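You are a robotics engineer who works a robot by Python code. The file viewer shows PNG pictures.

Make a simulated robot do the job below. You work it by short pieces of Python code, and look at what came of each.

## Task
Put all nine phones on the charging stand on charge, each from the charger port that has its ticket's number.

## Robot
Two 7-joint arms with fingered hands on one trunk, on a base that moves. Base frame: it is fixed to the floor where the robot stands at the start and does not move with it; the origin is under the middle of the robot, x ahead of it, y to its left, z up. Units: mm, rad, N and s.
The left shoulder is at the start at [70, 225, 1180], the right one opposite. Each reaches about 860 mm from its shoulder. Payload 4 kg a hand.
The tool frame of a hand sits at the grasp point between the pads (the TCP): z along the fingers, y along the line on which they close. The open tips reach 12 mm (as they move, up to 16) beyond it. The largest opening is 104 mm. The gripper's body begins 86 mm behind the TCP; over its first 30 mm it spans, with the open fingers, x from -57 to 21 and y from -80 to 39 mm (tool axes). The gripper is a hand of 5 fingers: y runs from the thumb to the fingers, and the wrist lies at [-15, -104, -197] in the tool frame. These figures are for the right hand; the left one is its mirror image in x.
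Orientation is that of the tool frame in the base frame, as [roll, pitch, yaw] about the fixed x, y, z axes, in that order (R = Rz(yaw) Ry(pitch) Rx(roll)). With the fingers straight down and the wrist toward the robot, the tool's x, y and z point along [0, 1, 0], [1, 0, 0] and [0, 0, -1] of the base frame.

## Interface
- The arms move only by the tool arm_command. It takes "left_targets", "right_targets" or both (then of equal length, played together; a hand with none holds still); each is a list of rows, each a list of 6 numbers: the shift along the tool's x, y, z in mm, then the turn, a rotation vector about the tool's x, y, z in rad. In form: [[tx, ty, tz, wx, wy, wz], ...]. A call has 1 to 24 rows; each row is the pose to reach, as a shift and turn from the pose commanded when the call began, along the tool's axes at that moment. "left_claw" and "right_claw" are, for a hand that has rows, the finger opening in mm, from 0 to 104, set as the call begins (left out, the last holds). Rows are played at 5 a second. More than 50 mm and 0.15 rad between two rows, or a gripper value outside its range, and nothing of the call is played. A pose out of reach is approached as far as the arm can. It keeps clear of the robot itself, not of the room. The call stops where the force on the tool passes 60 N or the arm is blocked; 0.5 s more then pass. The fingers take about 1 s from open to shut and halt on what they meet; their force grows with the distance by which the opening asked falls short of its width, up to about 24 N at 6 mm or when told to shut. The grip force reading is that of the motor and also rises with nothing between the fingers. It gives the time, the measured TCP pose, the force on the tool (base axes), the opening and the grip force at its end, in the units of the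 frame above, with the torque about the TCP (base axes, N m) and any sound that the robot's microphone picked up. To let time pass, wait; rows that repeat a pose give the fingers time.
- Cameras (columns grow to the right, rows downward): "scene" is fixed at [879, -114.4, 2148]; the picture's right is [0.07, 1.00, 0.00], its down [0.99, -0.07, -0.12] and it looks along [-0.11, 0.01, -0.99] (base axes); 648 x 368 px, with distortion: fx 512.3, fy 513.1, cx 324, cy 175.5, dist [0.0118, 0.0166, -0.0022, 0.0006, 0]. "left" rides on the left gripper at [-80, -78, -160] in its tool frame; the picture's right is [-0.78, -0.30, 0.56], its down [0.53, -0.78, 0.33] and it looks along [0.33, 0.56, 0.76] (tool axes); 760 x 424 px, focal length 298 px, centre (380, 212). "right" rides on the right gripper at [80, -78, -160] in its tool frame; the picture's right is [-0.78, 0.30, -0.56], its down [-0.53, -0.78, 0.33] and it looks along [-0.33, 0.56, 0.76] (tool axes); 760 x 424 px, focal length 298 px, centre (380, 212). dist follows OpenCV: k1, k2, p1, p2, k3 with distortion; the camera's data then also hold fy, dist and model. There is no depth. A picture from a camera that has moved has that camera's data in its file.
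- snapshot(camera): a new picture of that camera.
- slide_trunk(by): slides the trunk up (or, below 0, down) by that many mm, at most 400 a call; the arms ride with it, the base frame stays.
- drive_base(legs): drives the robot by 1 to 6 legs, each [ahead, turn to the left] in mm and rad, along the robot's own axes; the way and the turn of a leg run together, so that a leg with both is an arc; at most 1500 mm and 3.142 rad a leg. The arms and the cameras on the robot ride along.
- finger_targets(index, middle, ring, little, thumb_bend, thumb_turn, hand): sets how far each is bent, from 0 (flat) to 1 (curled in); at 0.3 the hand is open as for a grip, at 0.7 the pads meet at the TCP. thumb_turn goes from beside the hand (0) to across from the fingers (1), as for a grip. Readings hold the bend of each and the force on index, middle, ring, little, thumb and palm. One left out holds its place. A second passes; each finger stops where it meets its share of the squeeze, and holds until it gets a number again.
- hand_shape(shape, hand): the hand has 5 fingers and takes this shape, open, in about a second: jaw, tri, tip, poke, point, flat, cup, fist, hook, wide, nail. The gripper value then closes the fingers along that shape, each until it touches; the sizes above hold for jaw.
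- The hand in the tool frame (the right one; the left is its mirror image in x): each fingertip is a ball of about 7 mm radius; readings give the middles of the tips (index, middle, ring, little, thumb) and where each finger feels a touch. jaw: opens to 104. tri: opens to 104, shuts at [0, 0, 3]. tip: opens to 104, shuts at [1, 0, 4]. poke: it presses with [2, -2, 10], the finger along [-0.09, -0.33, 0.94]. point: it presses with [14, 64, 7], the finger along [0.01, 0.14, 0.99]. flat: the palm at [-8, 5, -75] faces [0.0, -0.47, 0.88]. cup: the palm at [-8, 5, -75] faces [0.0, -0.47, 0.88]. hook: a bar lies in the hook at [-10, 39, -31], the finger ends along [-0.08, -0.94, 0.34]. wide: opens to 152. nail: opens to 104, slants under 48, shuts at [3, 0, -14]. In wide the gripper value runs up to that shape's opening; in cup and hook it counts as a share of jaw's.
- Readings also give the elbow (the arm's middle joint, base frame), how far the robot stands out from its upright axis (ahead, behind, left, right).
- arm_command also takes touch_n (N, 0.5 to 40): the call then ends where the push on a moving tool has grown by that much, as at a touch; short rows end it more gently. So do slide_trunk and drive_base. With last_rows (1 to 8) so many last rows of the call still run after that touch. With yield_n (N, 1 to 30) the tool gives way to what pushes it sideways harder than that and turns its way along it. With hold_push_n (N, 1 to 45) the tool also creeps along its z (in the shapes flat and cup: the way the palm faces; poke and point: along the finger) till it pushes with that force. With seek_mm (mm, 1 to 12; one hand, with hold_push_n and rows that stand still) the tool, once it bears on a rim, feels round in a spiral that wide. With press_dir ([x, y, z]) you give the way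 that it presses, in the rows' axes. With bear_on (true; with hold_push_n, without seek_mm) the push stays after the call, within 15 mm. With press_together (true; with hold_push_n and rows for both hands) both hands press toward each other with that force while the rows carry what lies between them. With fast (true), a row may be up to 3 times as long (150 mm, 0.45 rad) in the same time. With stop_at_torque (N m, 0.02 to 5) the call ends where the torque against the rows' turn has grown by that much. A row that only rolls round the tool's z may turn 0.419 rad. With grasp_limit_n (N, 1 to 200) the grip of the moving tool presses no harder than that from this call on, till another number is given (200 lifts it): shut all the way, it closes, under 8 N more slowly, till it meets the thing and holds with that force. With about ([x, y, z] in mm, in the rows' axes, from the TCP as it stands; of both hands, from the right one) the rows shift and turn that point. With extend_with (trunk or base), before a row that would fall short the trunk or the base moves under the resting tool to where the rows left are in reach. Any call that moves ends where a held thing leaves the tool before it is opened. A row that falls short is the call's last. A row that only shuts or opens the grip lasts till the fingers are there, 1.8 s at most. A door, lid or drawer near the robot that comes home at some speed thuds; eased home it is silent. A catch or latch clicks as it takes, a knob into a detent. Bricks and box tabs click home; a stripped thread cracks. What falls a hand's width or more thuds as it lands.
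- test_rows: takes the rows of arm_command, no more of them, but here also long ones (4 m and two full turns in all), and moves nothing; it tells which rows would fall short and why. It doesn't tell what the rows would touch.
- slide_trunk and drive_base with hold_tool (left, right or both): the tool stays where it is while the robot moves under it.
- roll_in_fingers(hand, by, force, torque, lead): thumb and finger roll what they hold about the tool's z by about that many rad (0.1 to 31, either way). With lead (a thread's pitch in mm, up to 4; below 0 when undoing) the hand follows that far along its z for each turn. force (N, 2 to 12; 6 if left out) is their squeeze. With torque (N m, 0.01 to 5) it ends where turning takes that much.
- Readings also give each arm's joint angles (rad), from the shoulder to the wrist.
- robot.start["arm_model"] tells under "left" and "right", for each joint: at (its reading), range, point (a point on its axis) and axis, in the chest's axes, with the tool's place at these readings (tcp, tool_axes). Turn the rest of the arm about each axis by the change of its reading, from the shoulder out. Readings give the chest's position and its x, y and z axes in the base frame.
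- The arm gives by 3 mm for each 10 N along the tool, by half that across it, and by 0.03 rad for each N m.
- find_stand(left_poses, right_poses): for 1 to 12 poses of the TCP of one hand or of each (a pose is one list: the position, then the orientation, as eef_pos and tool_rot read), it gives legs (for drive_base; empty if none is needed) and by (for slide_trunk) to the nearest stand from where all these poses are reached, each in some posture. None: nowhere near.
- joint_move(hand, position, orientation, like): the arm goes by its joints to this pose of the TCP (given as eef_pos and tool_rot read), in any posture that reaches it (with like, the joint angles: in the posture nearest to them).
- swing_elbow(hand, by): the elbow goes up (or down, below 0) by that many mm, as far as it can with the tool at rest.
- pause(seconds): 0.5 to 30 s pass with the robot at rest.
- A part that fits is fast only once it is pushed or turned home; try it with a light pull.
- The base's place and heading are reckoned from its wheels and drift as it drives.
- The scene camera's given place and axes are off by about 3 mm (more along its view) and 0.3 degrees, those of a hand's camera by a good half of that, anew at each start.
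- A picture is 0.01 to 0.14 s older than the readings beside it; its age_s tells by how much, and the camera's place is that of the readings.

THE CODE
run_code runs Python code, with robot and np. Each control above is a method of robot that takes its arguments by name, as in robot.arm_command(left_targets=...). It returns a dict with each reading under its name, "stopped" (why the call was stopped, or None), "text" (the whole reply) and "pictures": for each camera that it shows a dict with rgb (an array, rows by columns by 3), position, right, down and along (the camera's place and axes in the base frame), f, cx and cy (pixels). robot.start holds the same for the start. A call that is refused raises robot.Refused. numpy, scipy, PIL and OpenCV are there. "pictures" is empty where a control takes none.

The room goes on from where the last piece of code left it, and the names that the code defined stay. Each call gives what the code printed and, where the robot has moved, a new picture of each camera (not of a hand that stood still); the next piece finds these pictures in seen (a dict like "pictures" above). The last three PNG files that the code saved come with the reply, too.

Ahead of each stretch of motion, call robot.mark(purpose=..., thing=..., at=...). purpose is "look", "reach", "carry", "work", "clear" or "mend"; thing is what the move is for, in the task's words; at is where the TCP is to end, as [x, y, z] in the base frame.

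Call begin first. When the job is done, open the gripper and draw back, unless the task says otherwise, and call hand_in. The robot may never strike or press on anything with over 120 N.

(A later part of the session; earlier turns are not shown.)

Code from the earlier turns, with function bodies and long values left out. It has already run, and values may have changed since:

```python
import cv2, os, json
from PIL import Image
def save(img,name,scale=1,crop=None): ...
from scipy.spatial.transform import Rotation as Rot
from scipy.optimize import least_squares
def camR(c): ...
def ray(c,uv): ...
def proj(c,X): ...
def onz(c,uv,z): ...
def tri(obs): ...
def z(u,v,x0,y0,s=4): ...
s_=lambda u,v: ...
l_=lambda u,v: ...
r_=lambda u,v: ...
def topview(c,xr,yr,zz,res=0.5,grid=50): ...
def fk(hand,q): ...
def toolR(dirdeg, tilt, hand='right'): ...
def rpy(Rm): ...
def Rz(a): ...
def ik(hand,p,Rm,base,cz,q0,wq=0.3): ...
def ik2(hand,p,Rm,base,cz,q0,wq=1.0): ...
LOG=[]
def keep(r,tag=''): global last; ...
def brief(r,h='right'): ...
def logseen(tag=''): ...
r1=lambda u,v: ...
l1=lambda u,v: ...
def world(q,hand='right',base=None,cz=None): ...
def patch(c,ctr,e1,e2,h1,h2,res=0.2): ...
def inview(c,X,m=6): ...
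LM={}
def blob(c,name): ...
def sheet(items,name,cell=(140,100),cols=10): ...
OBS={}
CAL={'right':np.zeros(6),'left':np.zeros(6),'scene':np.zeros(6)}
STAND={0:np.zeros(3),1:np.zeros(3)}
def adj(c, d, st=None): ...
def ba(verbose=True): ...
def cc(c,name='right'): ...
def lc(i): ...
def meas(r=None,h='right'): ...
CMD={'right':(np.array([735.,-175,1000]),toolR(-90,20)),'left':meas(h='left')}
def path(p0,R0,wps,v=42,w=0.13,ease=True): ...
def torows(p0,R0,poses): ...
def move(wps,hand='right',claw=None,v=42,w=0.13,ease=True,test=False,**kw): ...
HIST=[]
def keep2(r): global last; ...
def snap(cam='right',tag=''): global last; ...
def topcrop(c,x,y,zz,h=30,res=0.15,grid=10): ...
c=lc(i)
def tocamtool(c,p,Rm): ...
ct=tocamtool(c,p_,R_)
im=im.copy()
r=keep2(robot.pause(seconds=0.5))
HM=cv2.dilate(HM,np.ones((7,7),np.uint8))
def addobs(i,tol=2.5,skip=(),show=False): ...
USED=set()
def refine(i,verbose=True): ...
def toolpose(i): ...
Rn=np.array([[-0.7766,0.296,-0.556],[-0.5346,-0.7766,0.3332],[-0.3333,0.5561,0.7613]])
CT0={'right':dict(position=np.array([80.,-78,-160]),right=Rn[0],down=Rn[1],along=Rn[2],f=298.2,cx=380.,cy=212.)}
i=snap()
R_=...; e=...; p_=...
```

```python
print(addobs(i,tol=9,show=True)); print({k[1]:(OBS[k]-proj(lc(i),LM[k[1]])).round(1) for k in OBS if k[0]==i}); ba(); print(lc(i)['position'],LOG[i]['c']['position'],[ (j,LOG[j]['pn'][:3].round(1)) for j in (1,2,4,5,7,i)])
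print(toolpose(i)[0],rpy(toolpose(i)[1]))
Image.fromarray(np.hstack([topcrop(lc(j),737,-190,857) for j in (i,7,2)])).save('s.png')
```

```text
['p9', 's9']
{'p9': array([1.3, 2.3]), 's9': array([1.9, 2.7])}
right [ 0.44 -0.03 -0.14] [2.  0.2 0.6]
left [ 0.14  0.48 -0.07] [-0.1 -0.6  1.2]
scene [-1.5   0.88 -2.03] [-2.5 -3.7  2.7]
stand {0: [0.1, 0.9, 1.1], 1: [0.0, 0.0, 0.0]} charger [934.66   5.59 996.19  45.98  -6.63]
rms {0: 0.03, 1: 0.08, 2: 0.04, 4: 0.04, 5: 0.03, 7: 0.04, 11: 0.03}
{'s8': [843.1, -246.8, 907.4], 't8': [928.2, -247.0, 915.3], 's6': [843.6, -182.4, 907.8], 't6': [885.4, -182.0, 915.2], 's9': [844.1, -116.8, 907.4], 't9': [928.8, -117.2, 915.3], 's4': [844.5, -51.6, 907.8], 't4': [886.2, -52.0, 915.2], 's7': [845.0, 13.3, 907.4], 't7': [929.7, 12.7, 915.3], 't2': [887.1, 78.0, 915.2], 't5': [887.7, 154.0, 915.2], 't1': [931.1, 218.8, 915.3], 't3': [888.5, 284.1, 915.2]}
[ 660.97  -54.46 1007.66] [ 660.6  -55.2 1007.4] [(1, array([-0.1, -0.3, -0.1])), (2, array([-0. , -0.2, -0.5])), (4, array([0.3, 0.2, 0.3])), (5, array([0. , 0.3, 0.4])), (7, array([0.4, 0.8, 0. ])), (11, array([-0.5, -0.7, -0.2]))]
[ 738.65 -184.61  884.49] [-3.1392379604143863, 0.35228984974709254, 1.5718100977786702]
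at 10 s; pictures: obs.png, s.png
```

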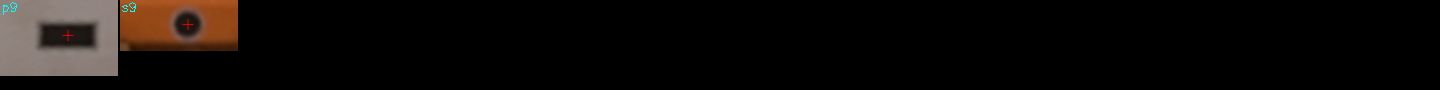

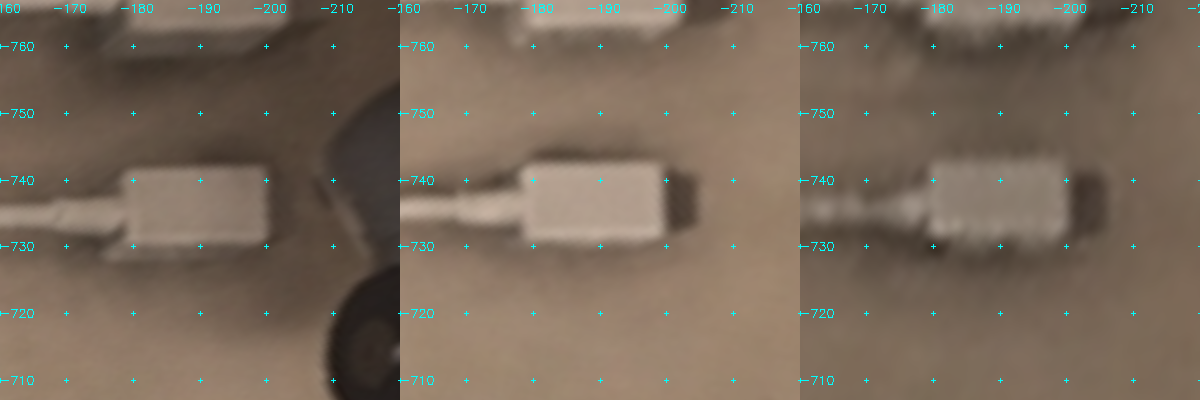

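```python
NAIL=np.array([2.2,-0.6,-4.8]); ZT=851.0
def gpose(x,y,d,tilt,h=0):
    Rm=toolR(d,tilt); return np.array([x,y,ZT+h])-Rm@NAIL,Rm
pg,Rg=gpose(735.8,-189.8,-89.5,20)
r=move([(pg+[0,0,10],Rg)],claw=18.5)
r=move([(pg+[0,0,-4],Rg)],v=3,ease=False,touch_n=2.5)
print(r['right_fingertips'],r['text'][:200]); print('nail z',(meas()[0]+meas()[1]@NAIL))
i=snap(); save(LOG[i]['c']['rgb'],'r.png',7,(310,200,460,330))
```

```text
t 10.9 stop None pos [737.4, -193.6, 858.6] rot [-3.141, 0.351, 1.58] F [0.1, -0.6, -0.4] w 18.4 gf 0.0 ff [0.0, 0.0, 0.0, 0.1, 0.0, 0.0]
t 12.3 stop stopped in row 4 (right hand): the force on the tool changed by as much as was asked; the commanded pose now lies on the row's line, as far along as the tool got pos [736.0, -193.0, 851.5] rot [3.14, 0.351, 1.58] F [-0.8, -0.2, 0.8] w 17.8 gf 0.1 ff [0.9, 0.0, 0.0, 0.0, 0.1, 0.0]
[[2.6, 16.1, -13.2], [-8.4, -4.2, -46.5], [-24.4, -7.2, -55.0], [-35.7, -8.3, -62.5], [2.5, -17.3, -15.1]] time: 12.3
left_eef_pos: [624.3, 290.5, 1268.8]
left_tool_rot: [-3.14, 0.001, 1.925]
left_force: [-0.4, 0.0, 0.3]
left_wrist_torque: [0.0, 0.0, 0.02]
left_width: 103.6
left_grip_force: 0.1
left_shape:
nail z [ 735.36 -189.29  855.25]
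at 12 s; pictures: scene, right, r.png
```

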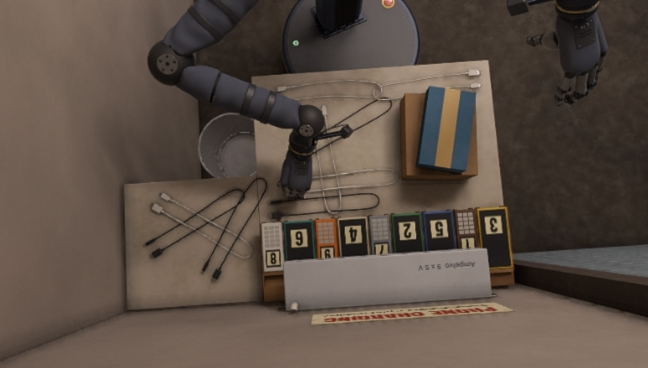

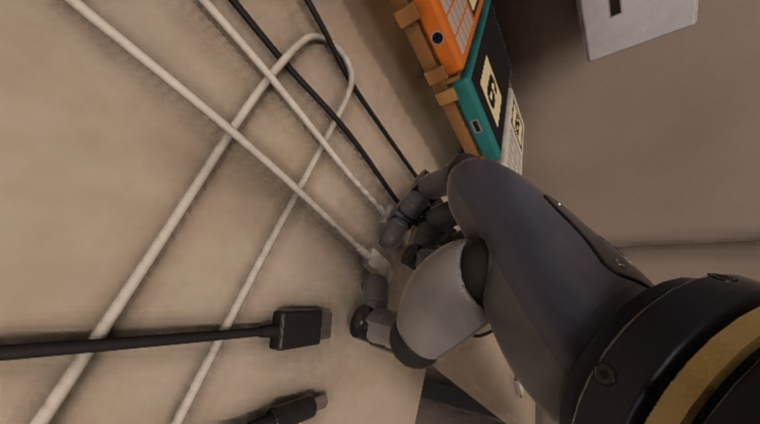

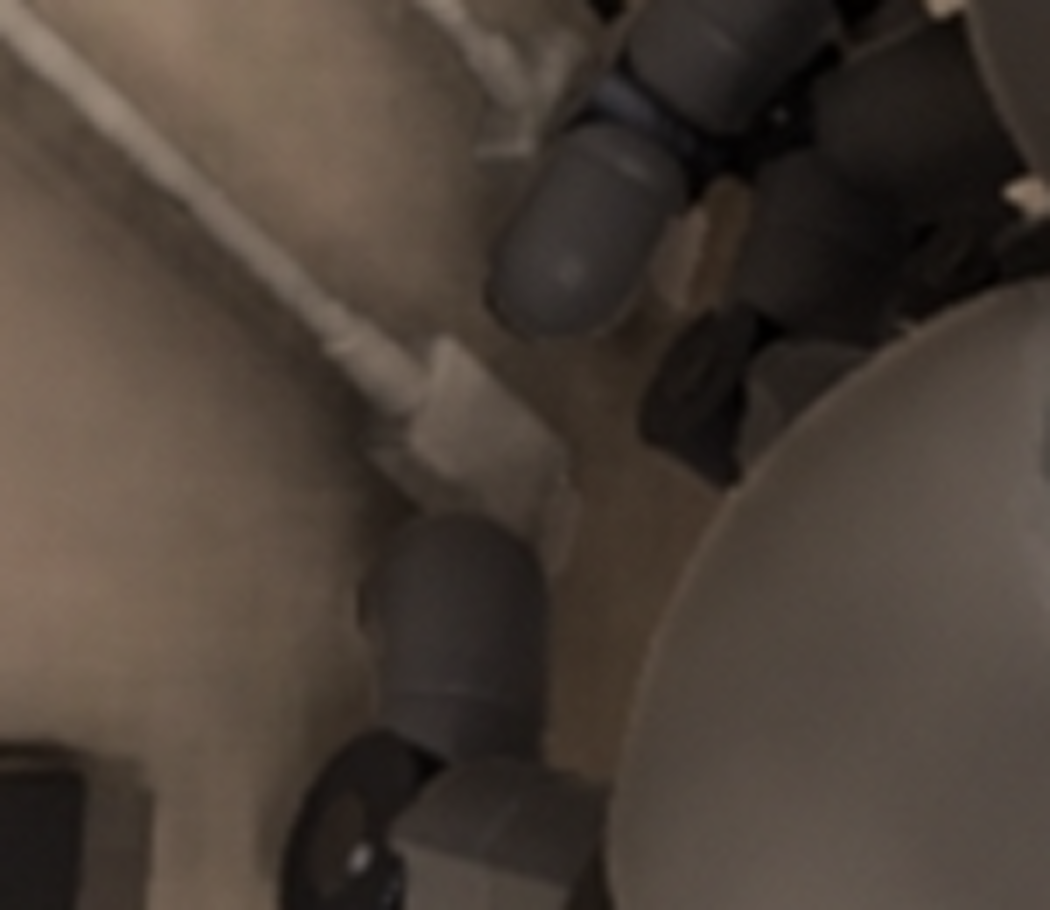

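```python
def still(n=2,hand='right',**kw):
    r=keep2(robot.arm_command(**{hand+'_targets':[[0]*6]*n},**kw))
    if 'hold_push_n' in kw or r['stopped']: CMD[hand]=meas(r,hand)
    brief(r,hand); return r
dn=(CMD['right'][1].T@[0,0,-1.]).round(4).tolist()
r=still(3,hold_push_n=3,press_dir=dn); print(r['right_fingertips'][0],r['right_fingertips'][4])
r=still(3,hold_push_n=3,press_dir=dn,right_claw=0,grasp_limit_n=5); print(r['right_fingertips'][0],r['right_fingertips'][4])
i=snap(); save(LOG[i]['c']['rgb'],'r.png',7,(310,200,460,330))
```

```text
t 13.4 stop None pos [735.4, -192.3, 850.8] rot [3.139, 0.351, 1.58] F [-0.6, 0.0, 2.6] w 19.0 gf 0.0 ff [2.0, 0.0, 0.0, 0.1, 0.0, 0.0]
[2.6, 16.9, -14.5] [2.5, -17.3, -15.1]
t 15.2 stop None pos [735.7, -193.5, 851.0] rot [3.139, 0.351, 1.58] F [0.3, -1.0, 2.7] w 4.8 gf 5.3 ff [5.5, 0.0, 0.0, 0.1, 5.3, 0.0]
[3.5, 8.5, -13.2] [1.8, -13.8, -15.6]
at 15 s; pictures: scene, right, r.png
```

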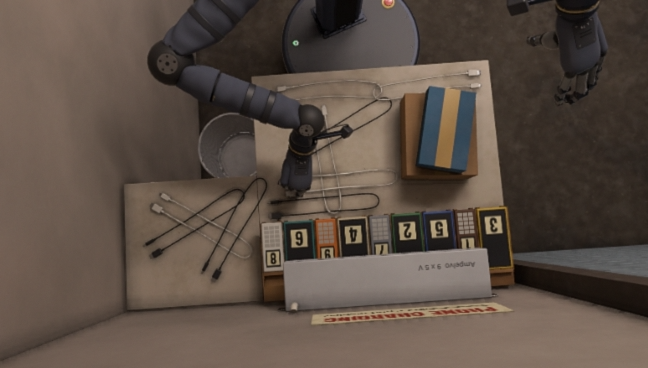

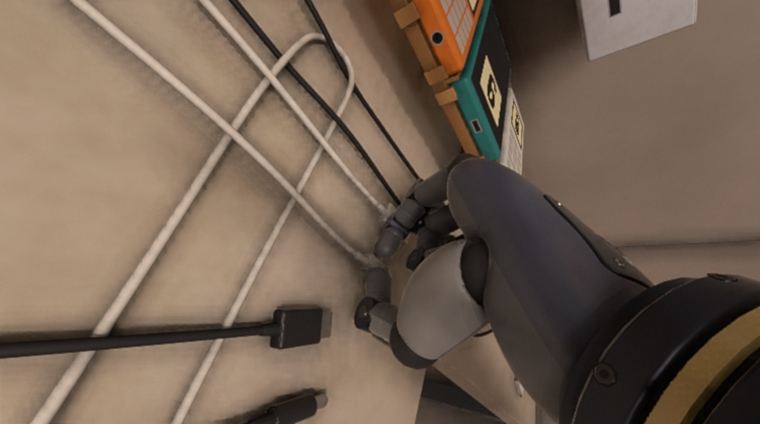

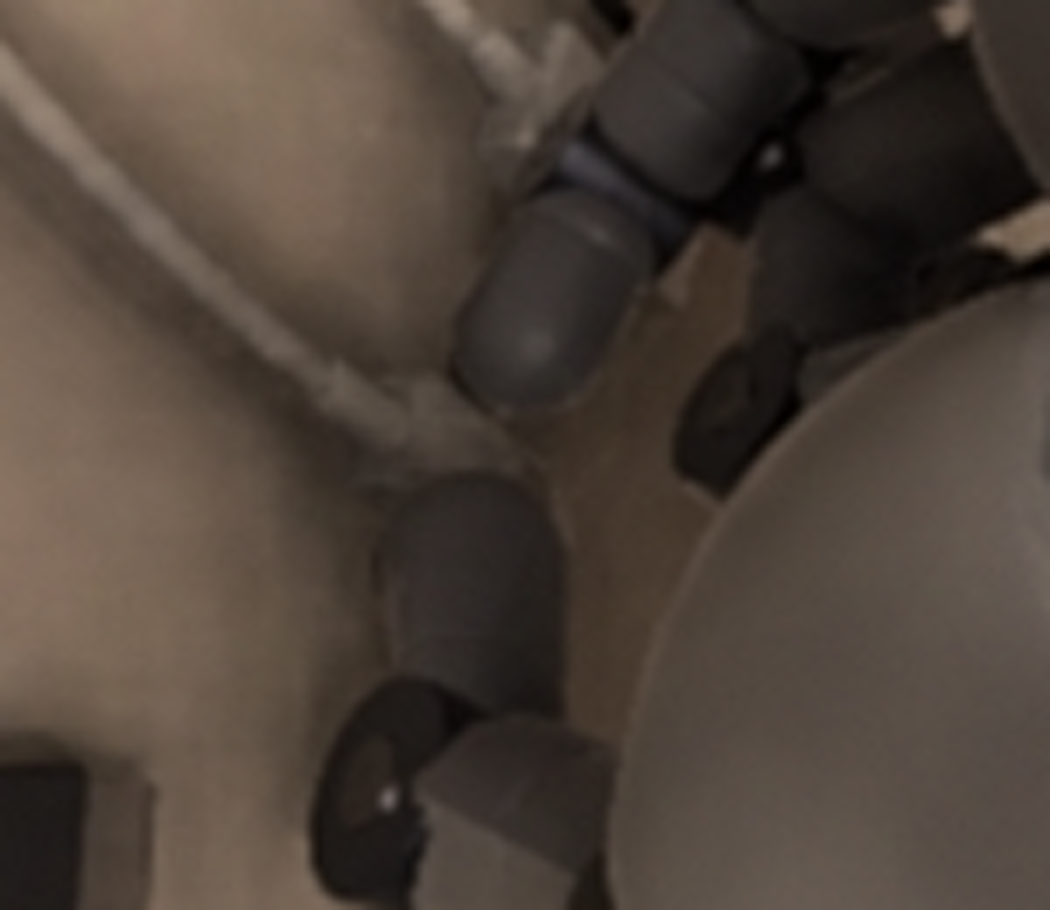

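```python
robot.mark(purpose='carry',thing='white cable, phone plug',at=[830,284,905])
p0,R0=CMD['right']
r=move([(p0+[0,0,24],R0)],v=8,ease=False)
r=move([(p0+[0,10,70],R0)],v=25)
print(r['right_fingertips'][0],r['right_fingertips'][4])
def zoom(i,crop=(330,215,430,315),s=10,gain=None):
    a=LOG[i]['c']['rgb'][crop[1]:crop[3],crop[0]:crop[2]].astype(np.float32)
    a=cv2.resize(a,None,fx=s,fy=s,interpolation=cv2.INTER_CUBIC)
    lo,hi=np.percentile(a,0.5),np.percentile(a,99.7)
    return np.clip((a-lo)/(hi-lo)*255,0,255).astype(np.uint8)
i=snap(); Image.fromarray(zoom(i)).save('r.png')
```

```text
t 16.4 stop stopped in row 4 (right hand): the held thing left the tool; the commanded pose is now the measured one pos [735.6, -192.1, 858.3] rot [-3.14, 0.352, 1.582] F [0.3, 0.2, 0.8] w 1.0 gf 3.4 ff [0.0, 0.1, 0.1, 0.1, 0.0, 0.1]
t 17.7 stop None pos [734.0, -183.8, 922.7] rot [3.14, 0.351, 1.58] F [-0.4, -0.3, 0.8] w 0.0 gf 5.1 ff [0.0, 0.0, 0.0, 0.0, 0.0, 0.0]
[4.9, 3.2, -14.7] [3.1, -8.4, -15.8]
at 18 s; pictures: scene, right, r.png
```

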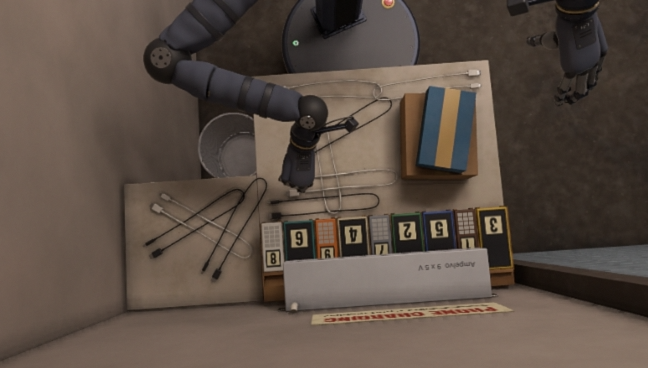

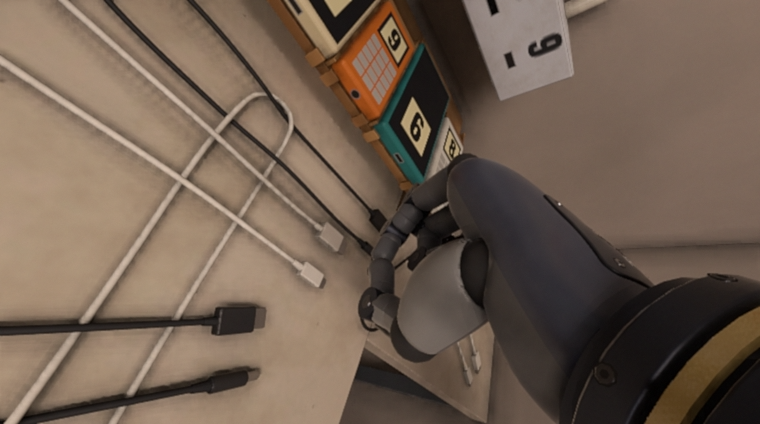

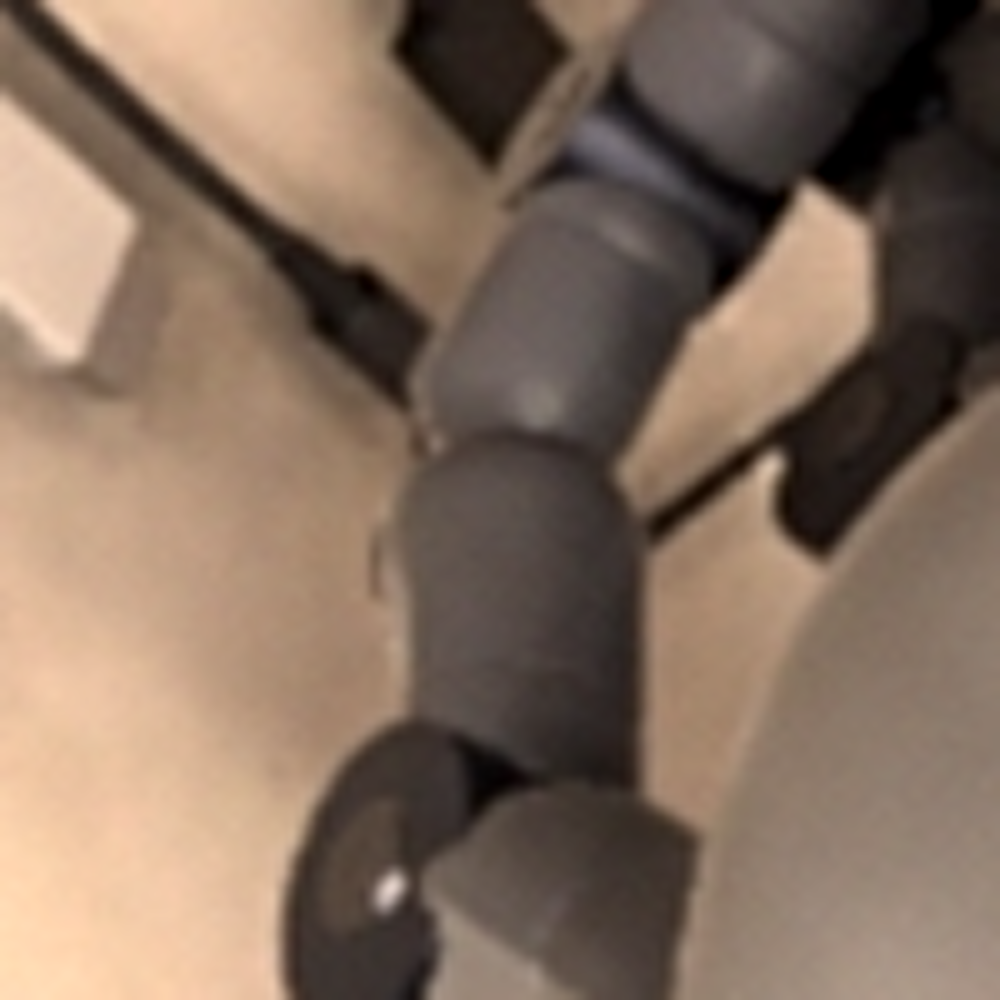

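```python
print(addobs(i,tol=9)); ba(False); print(toolpose(i)[0])
Image.fromarray(np.hstack([topcrop(lc(j),750,-190,857,h=40) for j in (i,11)])).save('s.png')
robot.mark(purpose='mend',thing='white cable, phone plug',at=[736,-190,858])
r=keep2(robot.hand_shape(shape='tip',hand='right')); print(r['right_fingertips'])
```

```text
['p9', 's6', 't6', 's9', 't9']
[ 734.98 -184.91  921.79]
[[1.7, 54.0, 3.3], [-7.7, -4.0, -47.9], [-24.9, -5.8, -58.2], [-35.6, -9.6, -64.3], [0.8, -58.7, 1.9]]
at 19 s; pictures: scene, right, s.png
```

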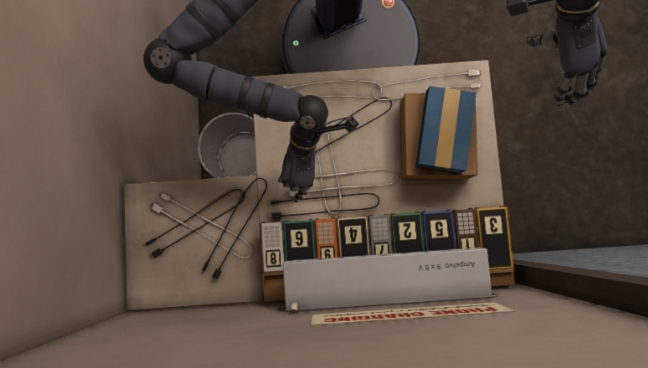

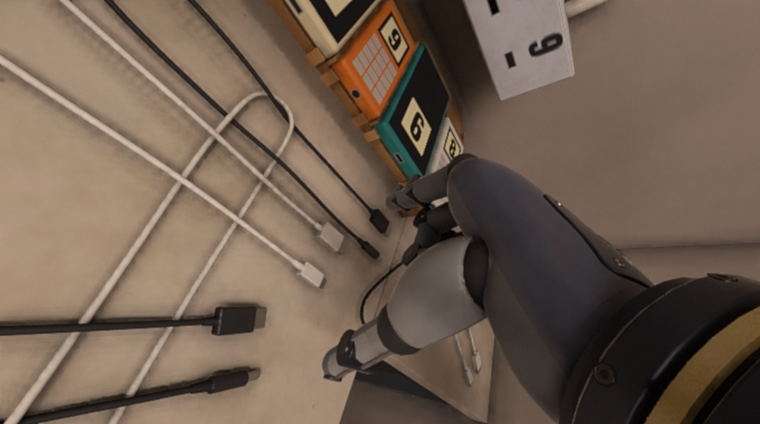

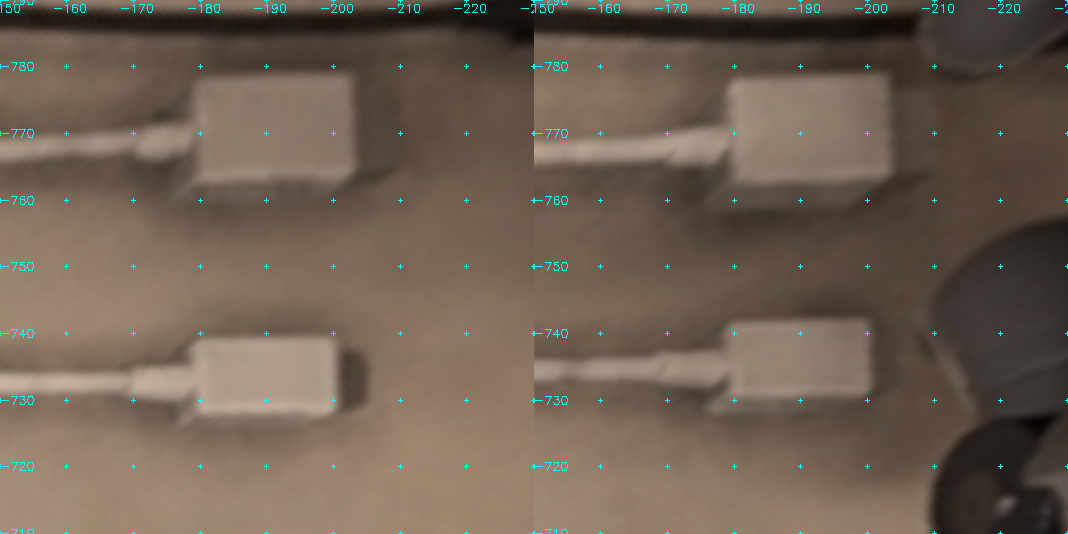

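```python
BALL=np.array([1.,0,3.5])
def bpose(x,y,zz,d,tilt,roll=0,ball=None):
    Rm=toolR(d,tilt); a=np.radians(d); Rm=Rot.from_rotvec(np.radians(roll)*np.array([np.cos(a),np.sin(a),0])).as_matrix()@Rm
    return np.array([x,y,zz])-Rm@(BALL if ball is None else ball),Rm
pg,Rg=bpose(733.8,-188.5,858,-89.5,20)
r=move([(pg+[0,0,18],Rg)],claw=20,v=9)
print(r['right_fingertips'])
i=snap(); Image.fromarray(zoom(i,(320,215,440,335),8)).save('r.png')
```

```text
t 22.3 stop None pos [734.1, -188.1, 880.3] rot [3.14, 0.351, 1.58] F [0.0, -0.2, -0.2] w 24.5 gf 0.7 ff [0.0, 0.1, 0.0, 0.0, 0.1, 0.0]
[[-0.7, 16.1, 4.0], [-9.0, -3.9, -47.7], [-25.0, -6.9, -55.6], [-36.4, -7.8, -61.7], [0.2, -19.6, 2.3]]
at 22 s; pictures: scene, right, r.png
```

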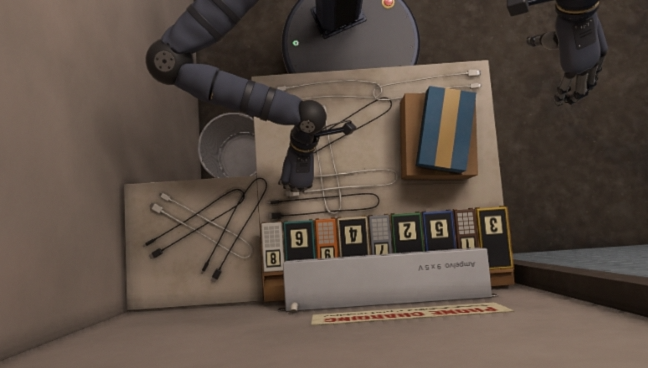

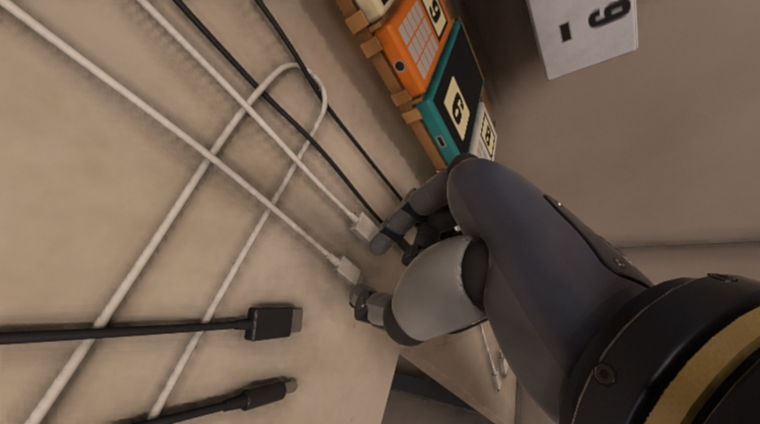

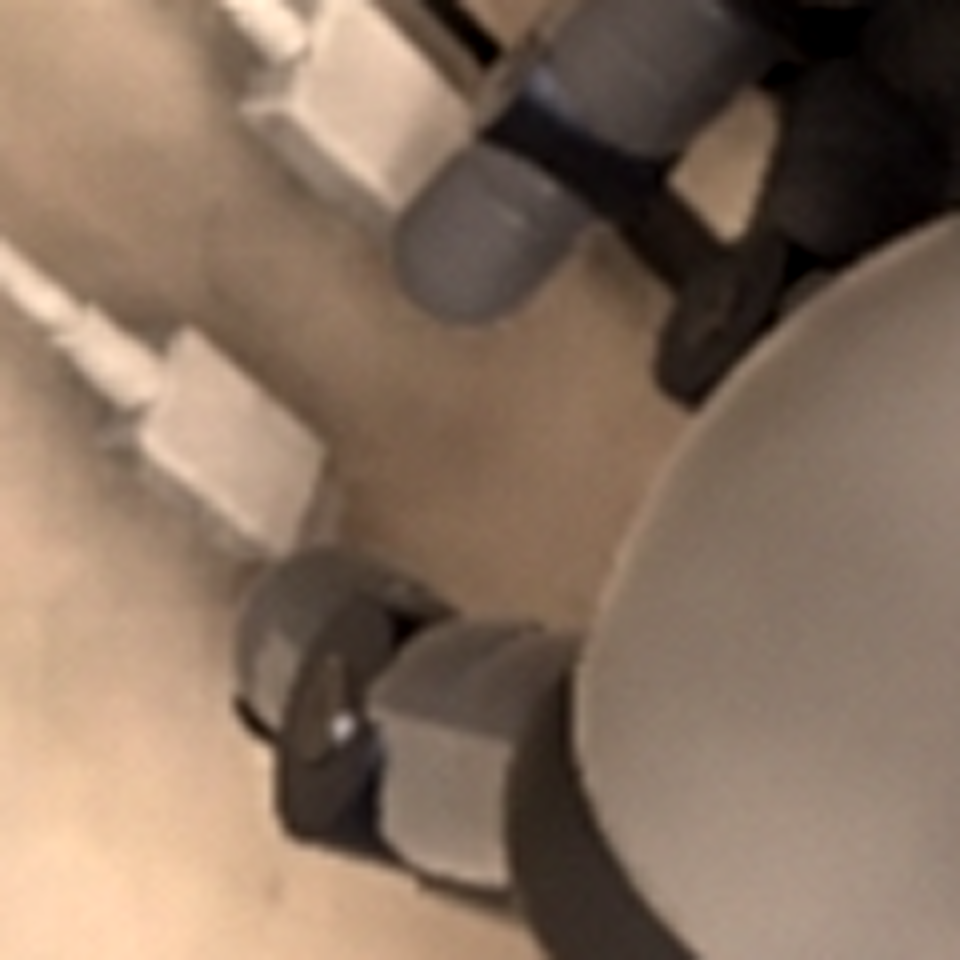

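```python
BALL=np.array([0.,-1.0,3.3])
pg,Rg=bpose(733.8,-188.5,858,-89.5,20,roll=0)
r=move([(pg+[0,0,4],Rg),(pg+[0,0,-4],Rg)],v=4,ease=False,touch_n=2.5)
def tips(r=None,h='right'):
    r=r or last; p,Rm=meas(r,h); t=np.array(r[h+'_fingertips']); print('tips tool',t[0],t[4],'world',(p+Rm@t[0]).round(1),(p+Rm@t[4]).round(1))
tips()
dn=(CMD['right'][1].T@[0,0,-1.]).round(4).tolist()
r=still(2,hold_push_n=3,press_dir=dn); tips()
i=snap(); Image.fromarray(zoom(i,(320,215,440,335),8)).save('r.png')
print({k:v for k,v in r.items() if 'touch' in k})
```

```text
t 24.1 stop stopped in row 6 (right hand): the force on the tool changed by as much as was asked; the commanded pose now lies on the row's line, as far along as the tool got pos [735.7, -187.3, 863.2] rot [-3.141, 0.351, 1.581] F [0.1, -0.1, 0.0] w 18.3 gf 0.0 ff [0.1, 0.1, 0.0, 0.1, 0.3, 0.1]
tips tool [-0.3 16.9  4.4] [ -0.1 -18.    3.8] world [ 752.6 -188.9  859.2] [ 717.7 -188.9  859.7]
t 25.0 stop None pos [734.0, -186.3, 862.3] rot [3.14, 0.351, 1.578] F [1.3, -0.7, 2.3] w 19.9 gf 0.0 ff [2.5, 0.1, 0.0, 0.1, 0.1, 0.0]
tips tool [-0.3 16.9  4.4] [ -0.7 -17.    2.6] world [ 750.9 -188.   858.3] [ 717.  -188.   860.1]
{'right_touch': [[3.1, 18.6, 12.5], None, None, None, None]}
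at 25 s; pictures: scene, right, r.png
```

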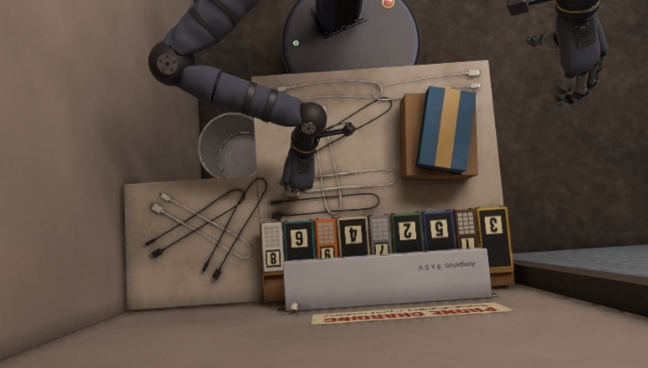

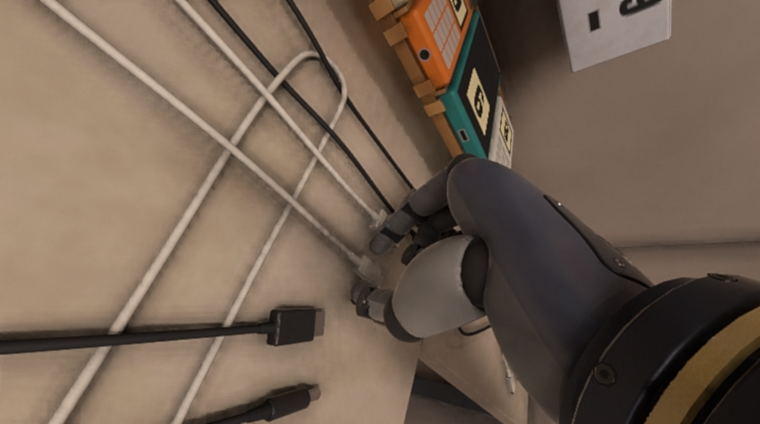

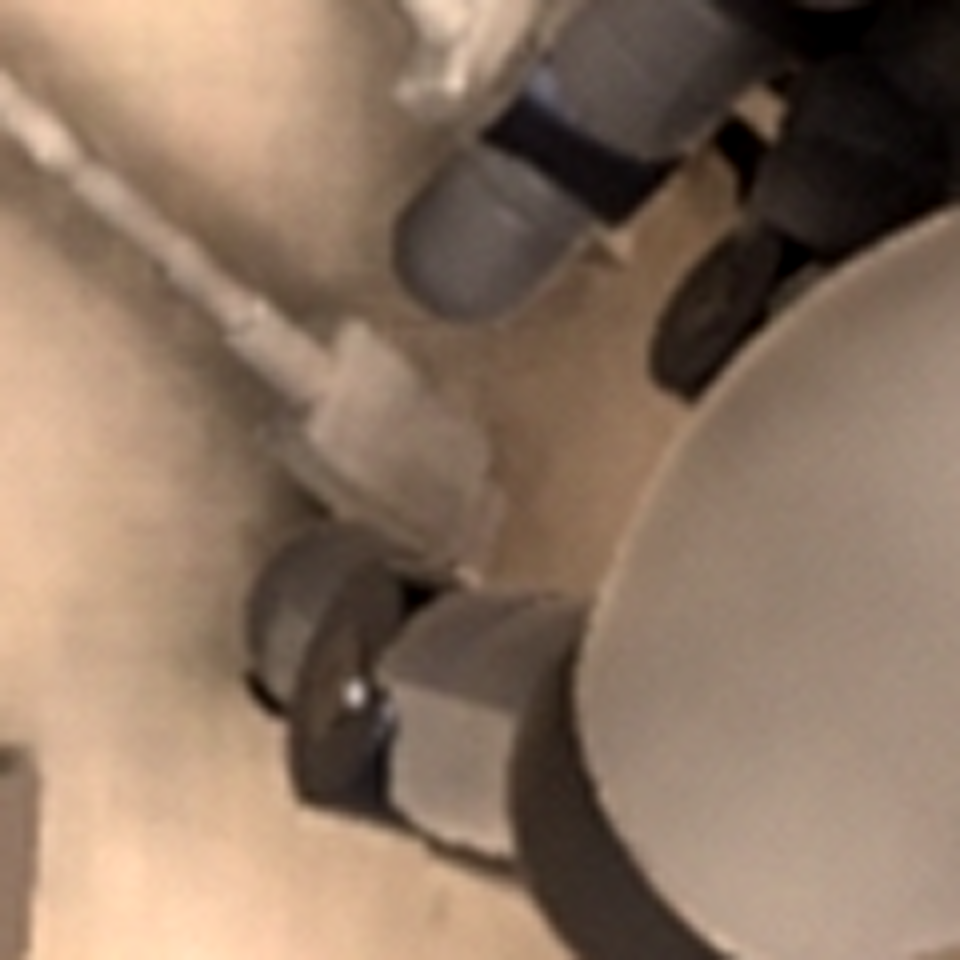

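```python
p0,R0=CMD['right']
_,Rg=bpose(733.8,-188.5,858,-89.5,20,roll=3.5)
piv=np.array([0,17,12.]); pg=p0+R0@piv-Rg@piv+[0.5,0,0]
r=move([(pg,Rg)],ease=False,hold_push_n=4,press_dir=dn); tips(); print(r.get('right_touch'))
r=still(3,hold_push_n=4,press_dir=dn,right_claw=0,grasp_limit_n=6); tips(); print(r.get('right_touch'))
i=snap(); Image.fromarray(zoom(i,(320,215,440,335),8)).save('r.png')
```

```text
t 25.7 stop None pos [733.3, -185.5, 862.7] rot [3.075, 0.35, 1.558] F [-0.2, 1.2, 7.0] w 18.1 gf 0.0 ff [0.0, 0.0, 0.1, 0.1, 6.5, 0.1]
tips tool [-0.3 16.9  4.4] [ -1.1 -17.4   2.6] world [ 750.4 -187.1  859.7] [ 716.1 -187.6  859.6]
[None, None, None, None, [1.5, -19.7, 12.8]]
t 27.2 stop None pos [732.9, -187.2, 862.6] rot [3.075, 0.35, 1.556] F [-0.9, 0.8, 2.3] w 5.7 gf 4.8 ff [4.2, 0.0, 0.0, 0.0, 5.9, 0.1]
tips tool [0.9 8.8 4.4] [ -1.  -11.9   3.6] world [ 742.  -187.8  858.7] [ 721.2 -189.5  858.8]
[[1.9, 3.5, 5.8], None, None, None, [0.3, -7.4, 7.5]]
at 27 s; pictures: scene, right, r.png
```

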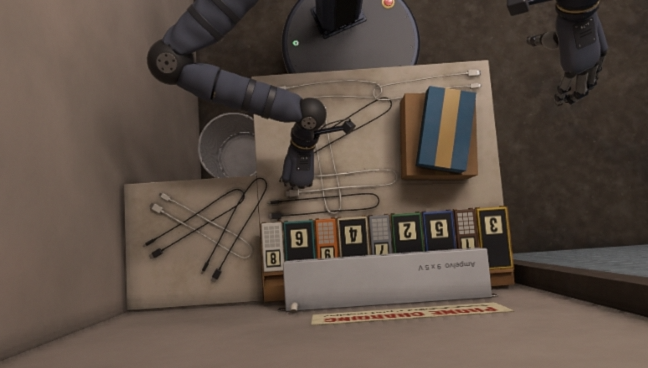

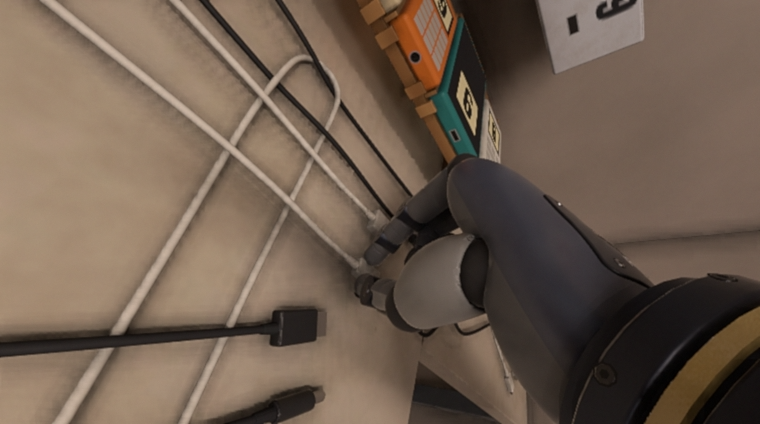

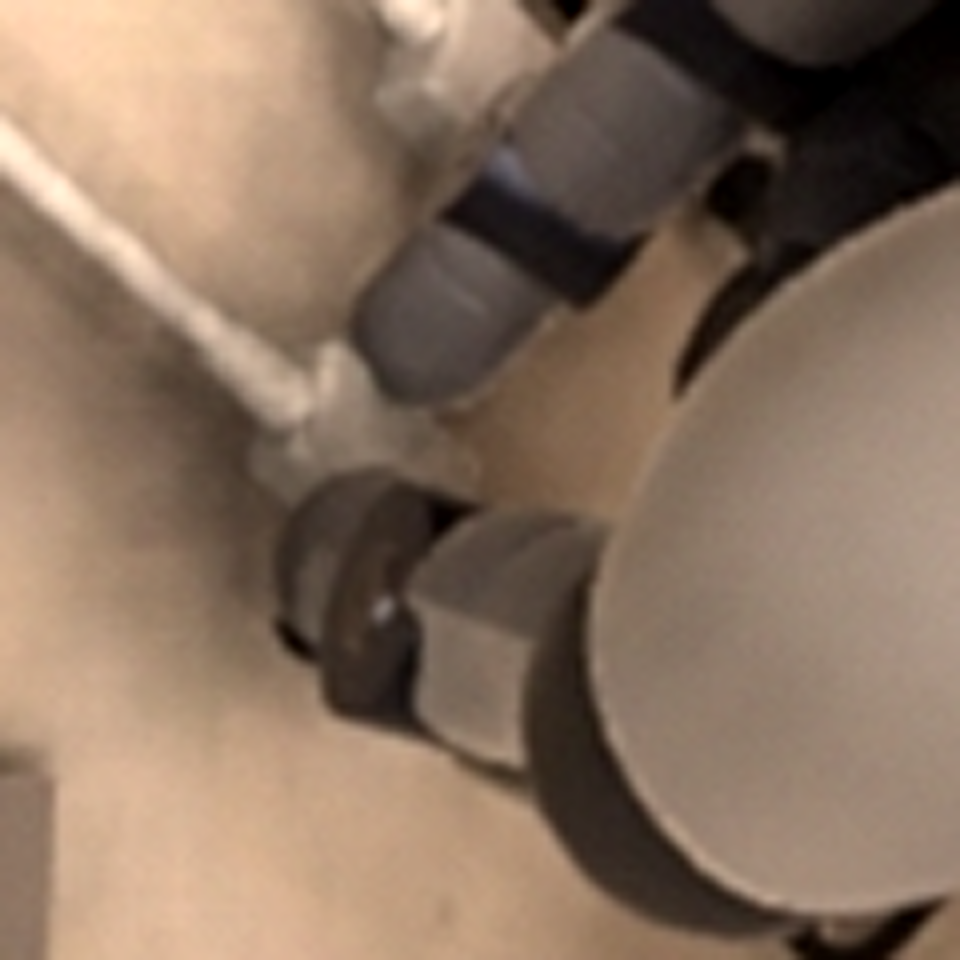

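```python
robot.mark(purpose='carry',thing='white cable, phone plug',at=[830,284,905])
p0,R0=CMD['right']
r=move([(p0+[0,0,32],R0)],v=8,ease=False); tips(); print(r.get('right_touch'))
i=snap(); Image.fromarray(zoom(i,(330,225,420,315),10)).save('r.png')
```

```text
t 28.3 stop stopped in row 4 (right hand): the held thing left the tool; the commanded pose is now the measured one pos [734.6, -187.6, 872.8] rot [3.075, 0.35, 1.556] F [-0.5, -1.4, -1.1] w 0.0 gf 6.3 ff [0.0, 0.1, 0.0, 0.0, 0.1, 0.0]
tips tool [1.1 5.2 4.7] [-0.2 -6.6  4.2] world [ 740.1 -188.1  868.3] [ 728.3 -189.3  868.5]
None
at 28 s; pictures: scene, right, r.png
```

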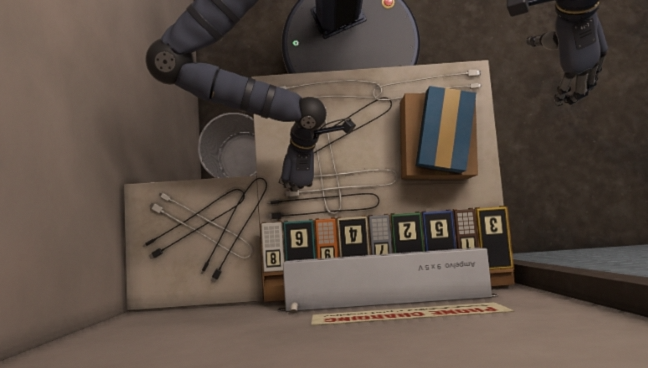

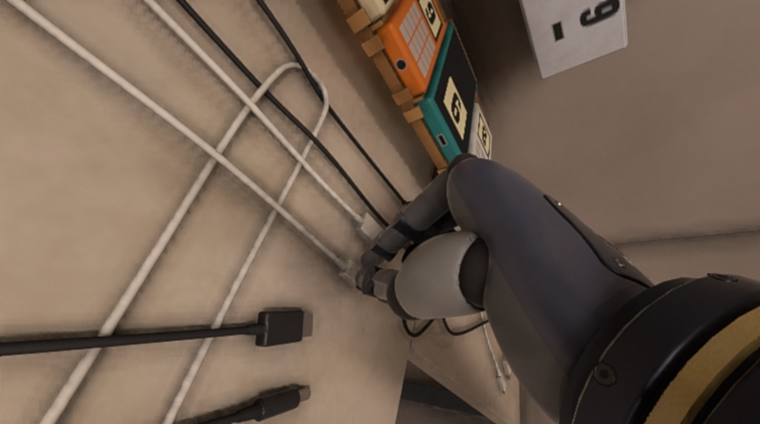

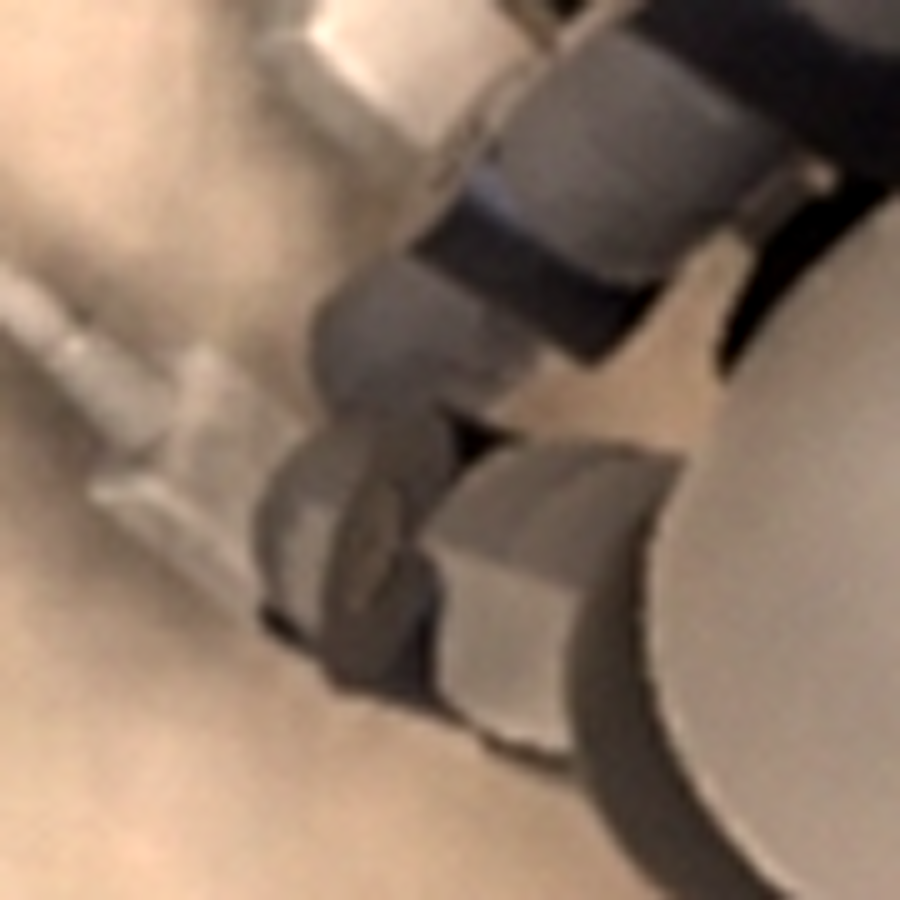

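```python
for hh in HIST:
    if hh.get('right_touch'):
        p_,R_=meas(hh); t=hh['right_touch']
        print(hh['time'],hh['right_shape'],'tips',hh['right_fingertips'][0],hh['right_fingertips'][4],'touch',t[0],t[4],'world',[None if a is None else (p_+R_@np.array(a)).round(1).tolist() for a in (t[0],t[4])],hh['right_bend'])
print(addobs(i,tol=9)); ba(False); print(toolpose(i)[0])
Image.fromarray(np.hstack([topcrop(lc(j),750,-190,857,h=40) for j in (i,)])).save('s.png')
```

```text
12.3 nail tips [2.6, 16.1, -13.2] [2.5, -17.3, -15.1] touch [4.6, 26.0, -8.8] None world [[761.9, -185.4, 858.2], None] [0.72, 0.93, 0.95, 0.96, 0.5, 1.0]
13.4 nail tips [2.6, 16.9, -14.5] [2.5, -17.3, -15.1] touch [4.5, 26.8, -10.3] None world [[762.1, -184.3, 859.0], None] [0.72, 0.93, 0.95, 0.96, 0.5, 1.0]
15.2 nail tips [3.5, 8.5, -13.2] [1.8, -13.8, -15.6] touch [2.5, 3.0, -6.5] [0.8, -8.6, -7.3] world [[738.6, -188.9, 856.3], [727.1, -190.3, 857.6]] [0.75, 0.98, 1.0, 1.0, 0.5, 1.0]
24.1 tip tips [-0.3, 16.9, 4.4] [-0.1, -18.0, 3.8] touch None [4.1, -22.1, 13.6] world [None, [713.6, -188.3, 849.0]] [0.61, 0.93, 0.95, 0.96, 0.63, 1.0]
25.0 tip tips [-0.3, 16.9, 4.4] [-0.7, -17.0, 2.6] touch [3.1, 18.6, 12.5] None world [[752.6, -187.5, 849.5], None] [0.61, 0.93, 0.95, 0.96, 0.62, 1.0]
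25.7 tip tips [-0.3, 16.9, 4.4] [-1.1, -17.4, 2.6] touch None [1.5, -19.7, 12.8] world [None, [714.5, -188.7, 849.0]] [0.62, 0.93, 0.95, 0.96, 0.63, 1.0]
27.2 tip tips [0.9, 8.8, 4.4] [-1.0, -11.9, 3.6] touch [1.9, 3.5, 5.8] [0.3, -7.4, 7.5] world [[736.8, -187.4, 856.7], [726.0, -189.6, 855.0]] [0.68, 0.97, 0.99, 1.0, 0.67, 1.0]
['p9', 's6', 't6', 's9']
[ 733.97 -187.86  873.23]
at 28 s; pictures: s.png
```

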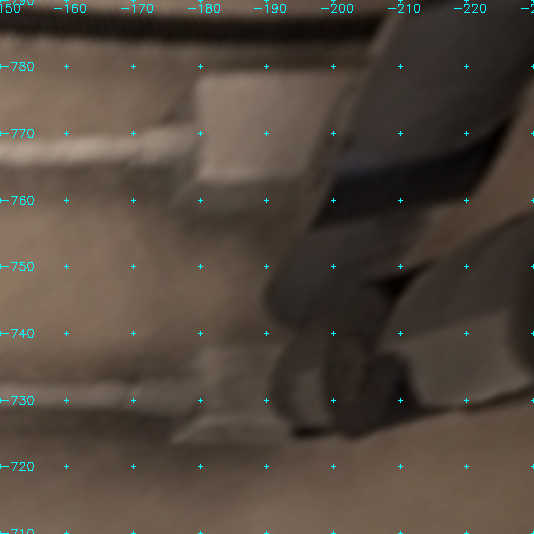

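```python
robot.mark(purpose='mend',thing='white cable, phone plug',at=[722,-190,843])
ZT=849.7; NAIL=np.array([2.5,-0.6,-6.8])
p0,R0=CMD['right']
r=move([((730,-191,890),toolR(-90,0))],claw=60)
r=keep2(robot.hand_shape(shape='nail',hand='right'))
pg,Rg=gpose(728.4,-189.5,-90,0)
r=move([(pg+[0,0,18],Rg)],claw=18.5,v=4); tips()
i=snap(); print(addobs(i,tol=9)); refine(i); print(toolpose(i)[0],CMD['right'][0])
Image.fromarray(topcrop(lc(i),745,-190,857,h=40)).save('s.png')
```

```text
t 29.6 stop None pos [731.0, -190.4, 892.3] rot [3.14, 0.004, 1.57] F [-0.1, -0.3, 0.5] w 62.3 gf 0.0 ff [0.0, 0.0, 0.1, 0.0, 0.0, 0.0]
t 32.7 stop None pos [729.4, -191.8, 862.1] rot [3.14, 0.004, 1.57] F [-0.1, -0.7, -0.3] w 18.3 gf 0.0 ff [0.0, 0.0, 0.1, 0.0, 0.1, 0.0]
tips tool [  3.6  15.1 -13.6] [  2.  -17.4 -14.4] world [ 744.5 -188.2  875.7] [ 712.  -189.7  876.5]
['t8', 's6', 't6', 's9']
pic 19 ['t8', 's6', 't6', 's9'] shift [-0.6 -0.5 -1.1] rot [ 0.  -0.3 -1.5] rms 0.23
[ 727.67 -191.66  860.93] [ 729.  -192.   860.9]
at 33 s; pictures: scene, right, s.png
```

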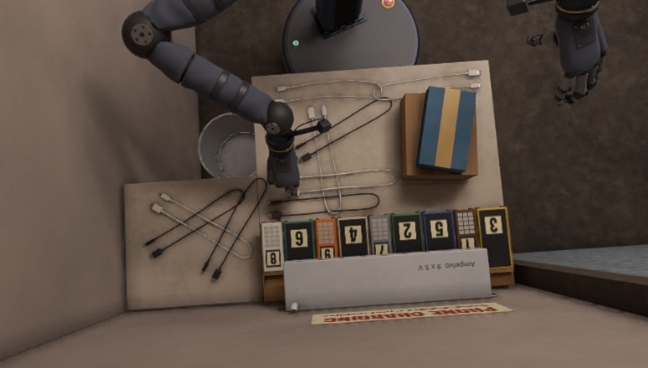

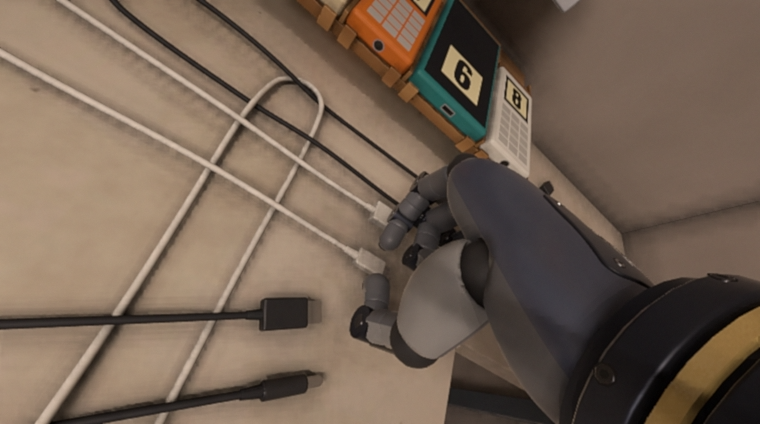

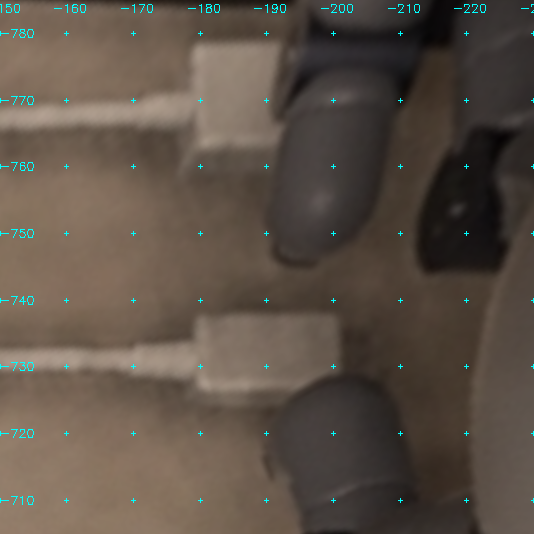

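```python
print(last['right_elbow'],last['stands out'],last['right_joint angles'])
def ctool(h='right'): return adj(CT0[h],CAL[h])
def overlay_tips(i,crop=(345,220,425,310),s=10):
    im=zoom(i,crop,s).copy(); ct=ctool()
    for k,rad in((0,6.5),(4,7.3)):
        t=np.array(LOG[i]['r']['right_fingertips'][k]); u=proj(ct,t); d=(t-ct['position'])@ct['along']
        cv2.circle(im,(int((u[0]-crop[0]+.5)*s),int((u[1]-crop[1]+.5)*s)),int(rad*298/d*s),(255,0,0),1)
    return im
Image.fromarray(np.hstack([overlay_tips(i,s=8),overlay_tips(16,s=8)])).save('s.png')
```

```text
[455.8, -451.1, 1152.0] [603.0, 270.0, 411.0, 620.0] [0.885, 1.473, -1.271, 2.126, 0.654, -1.023, 1.307]
at 33 s; pictures: s.png
```

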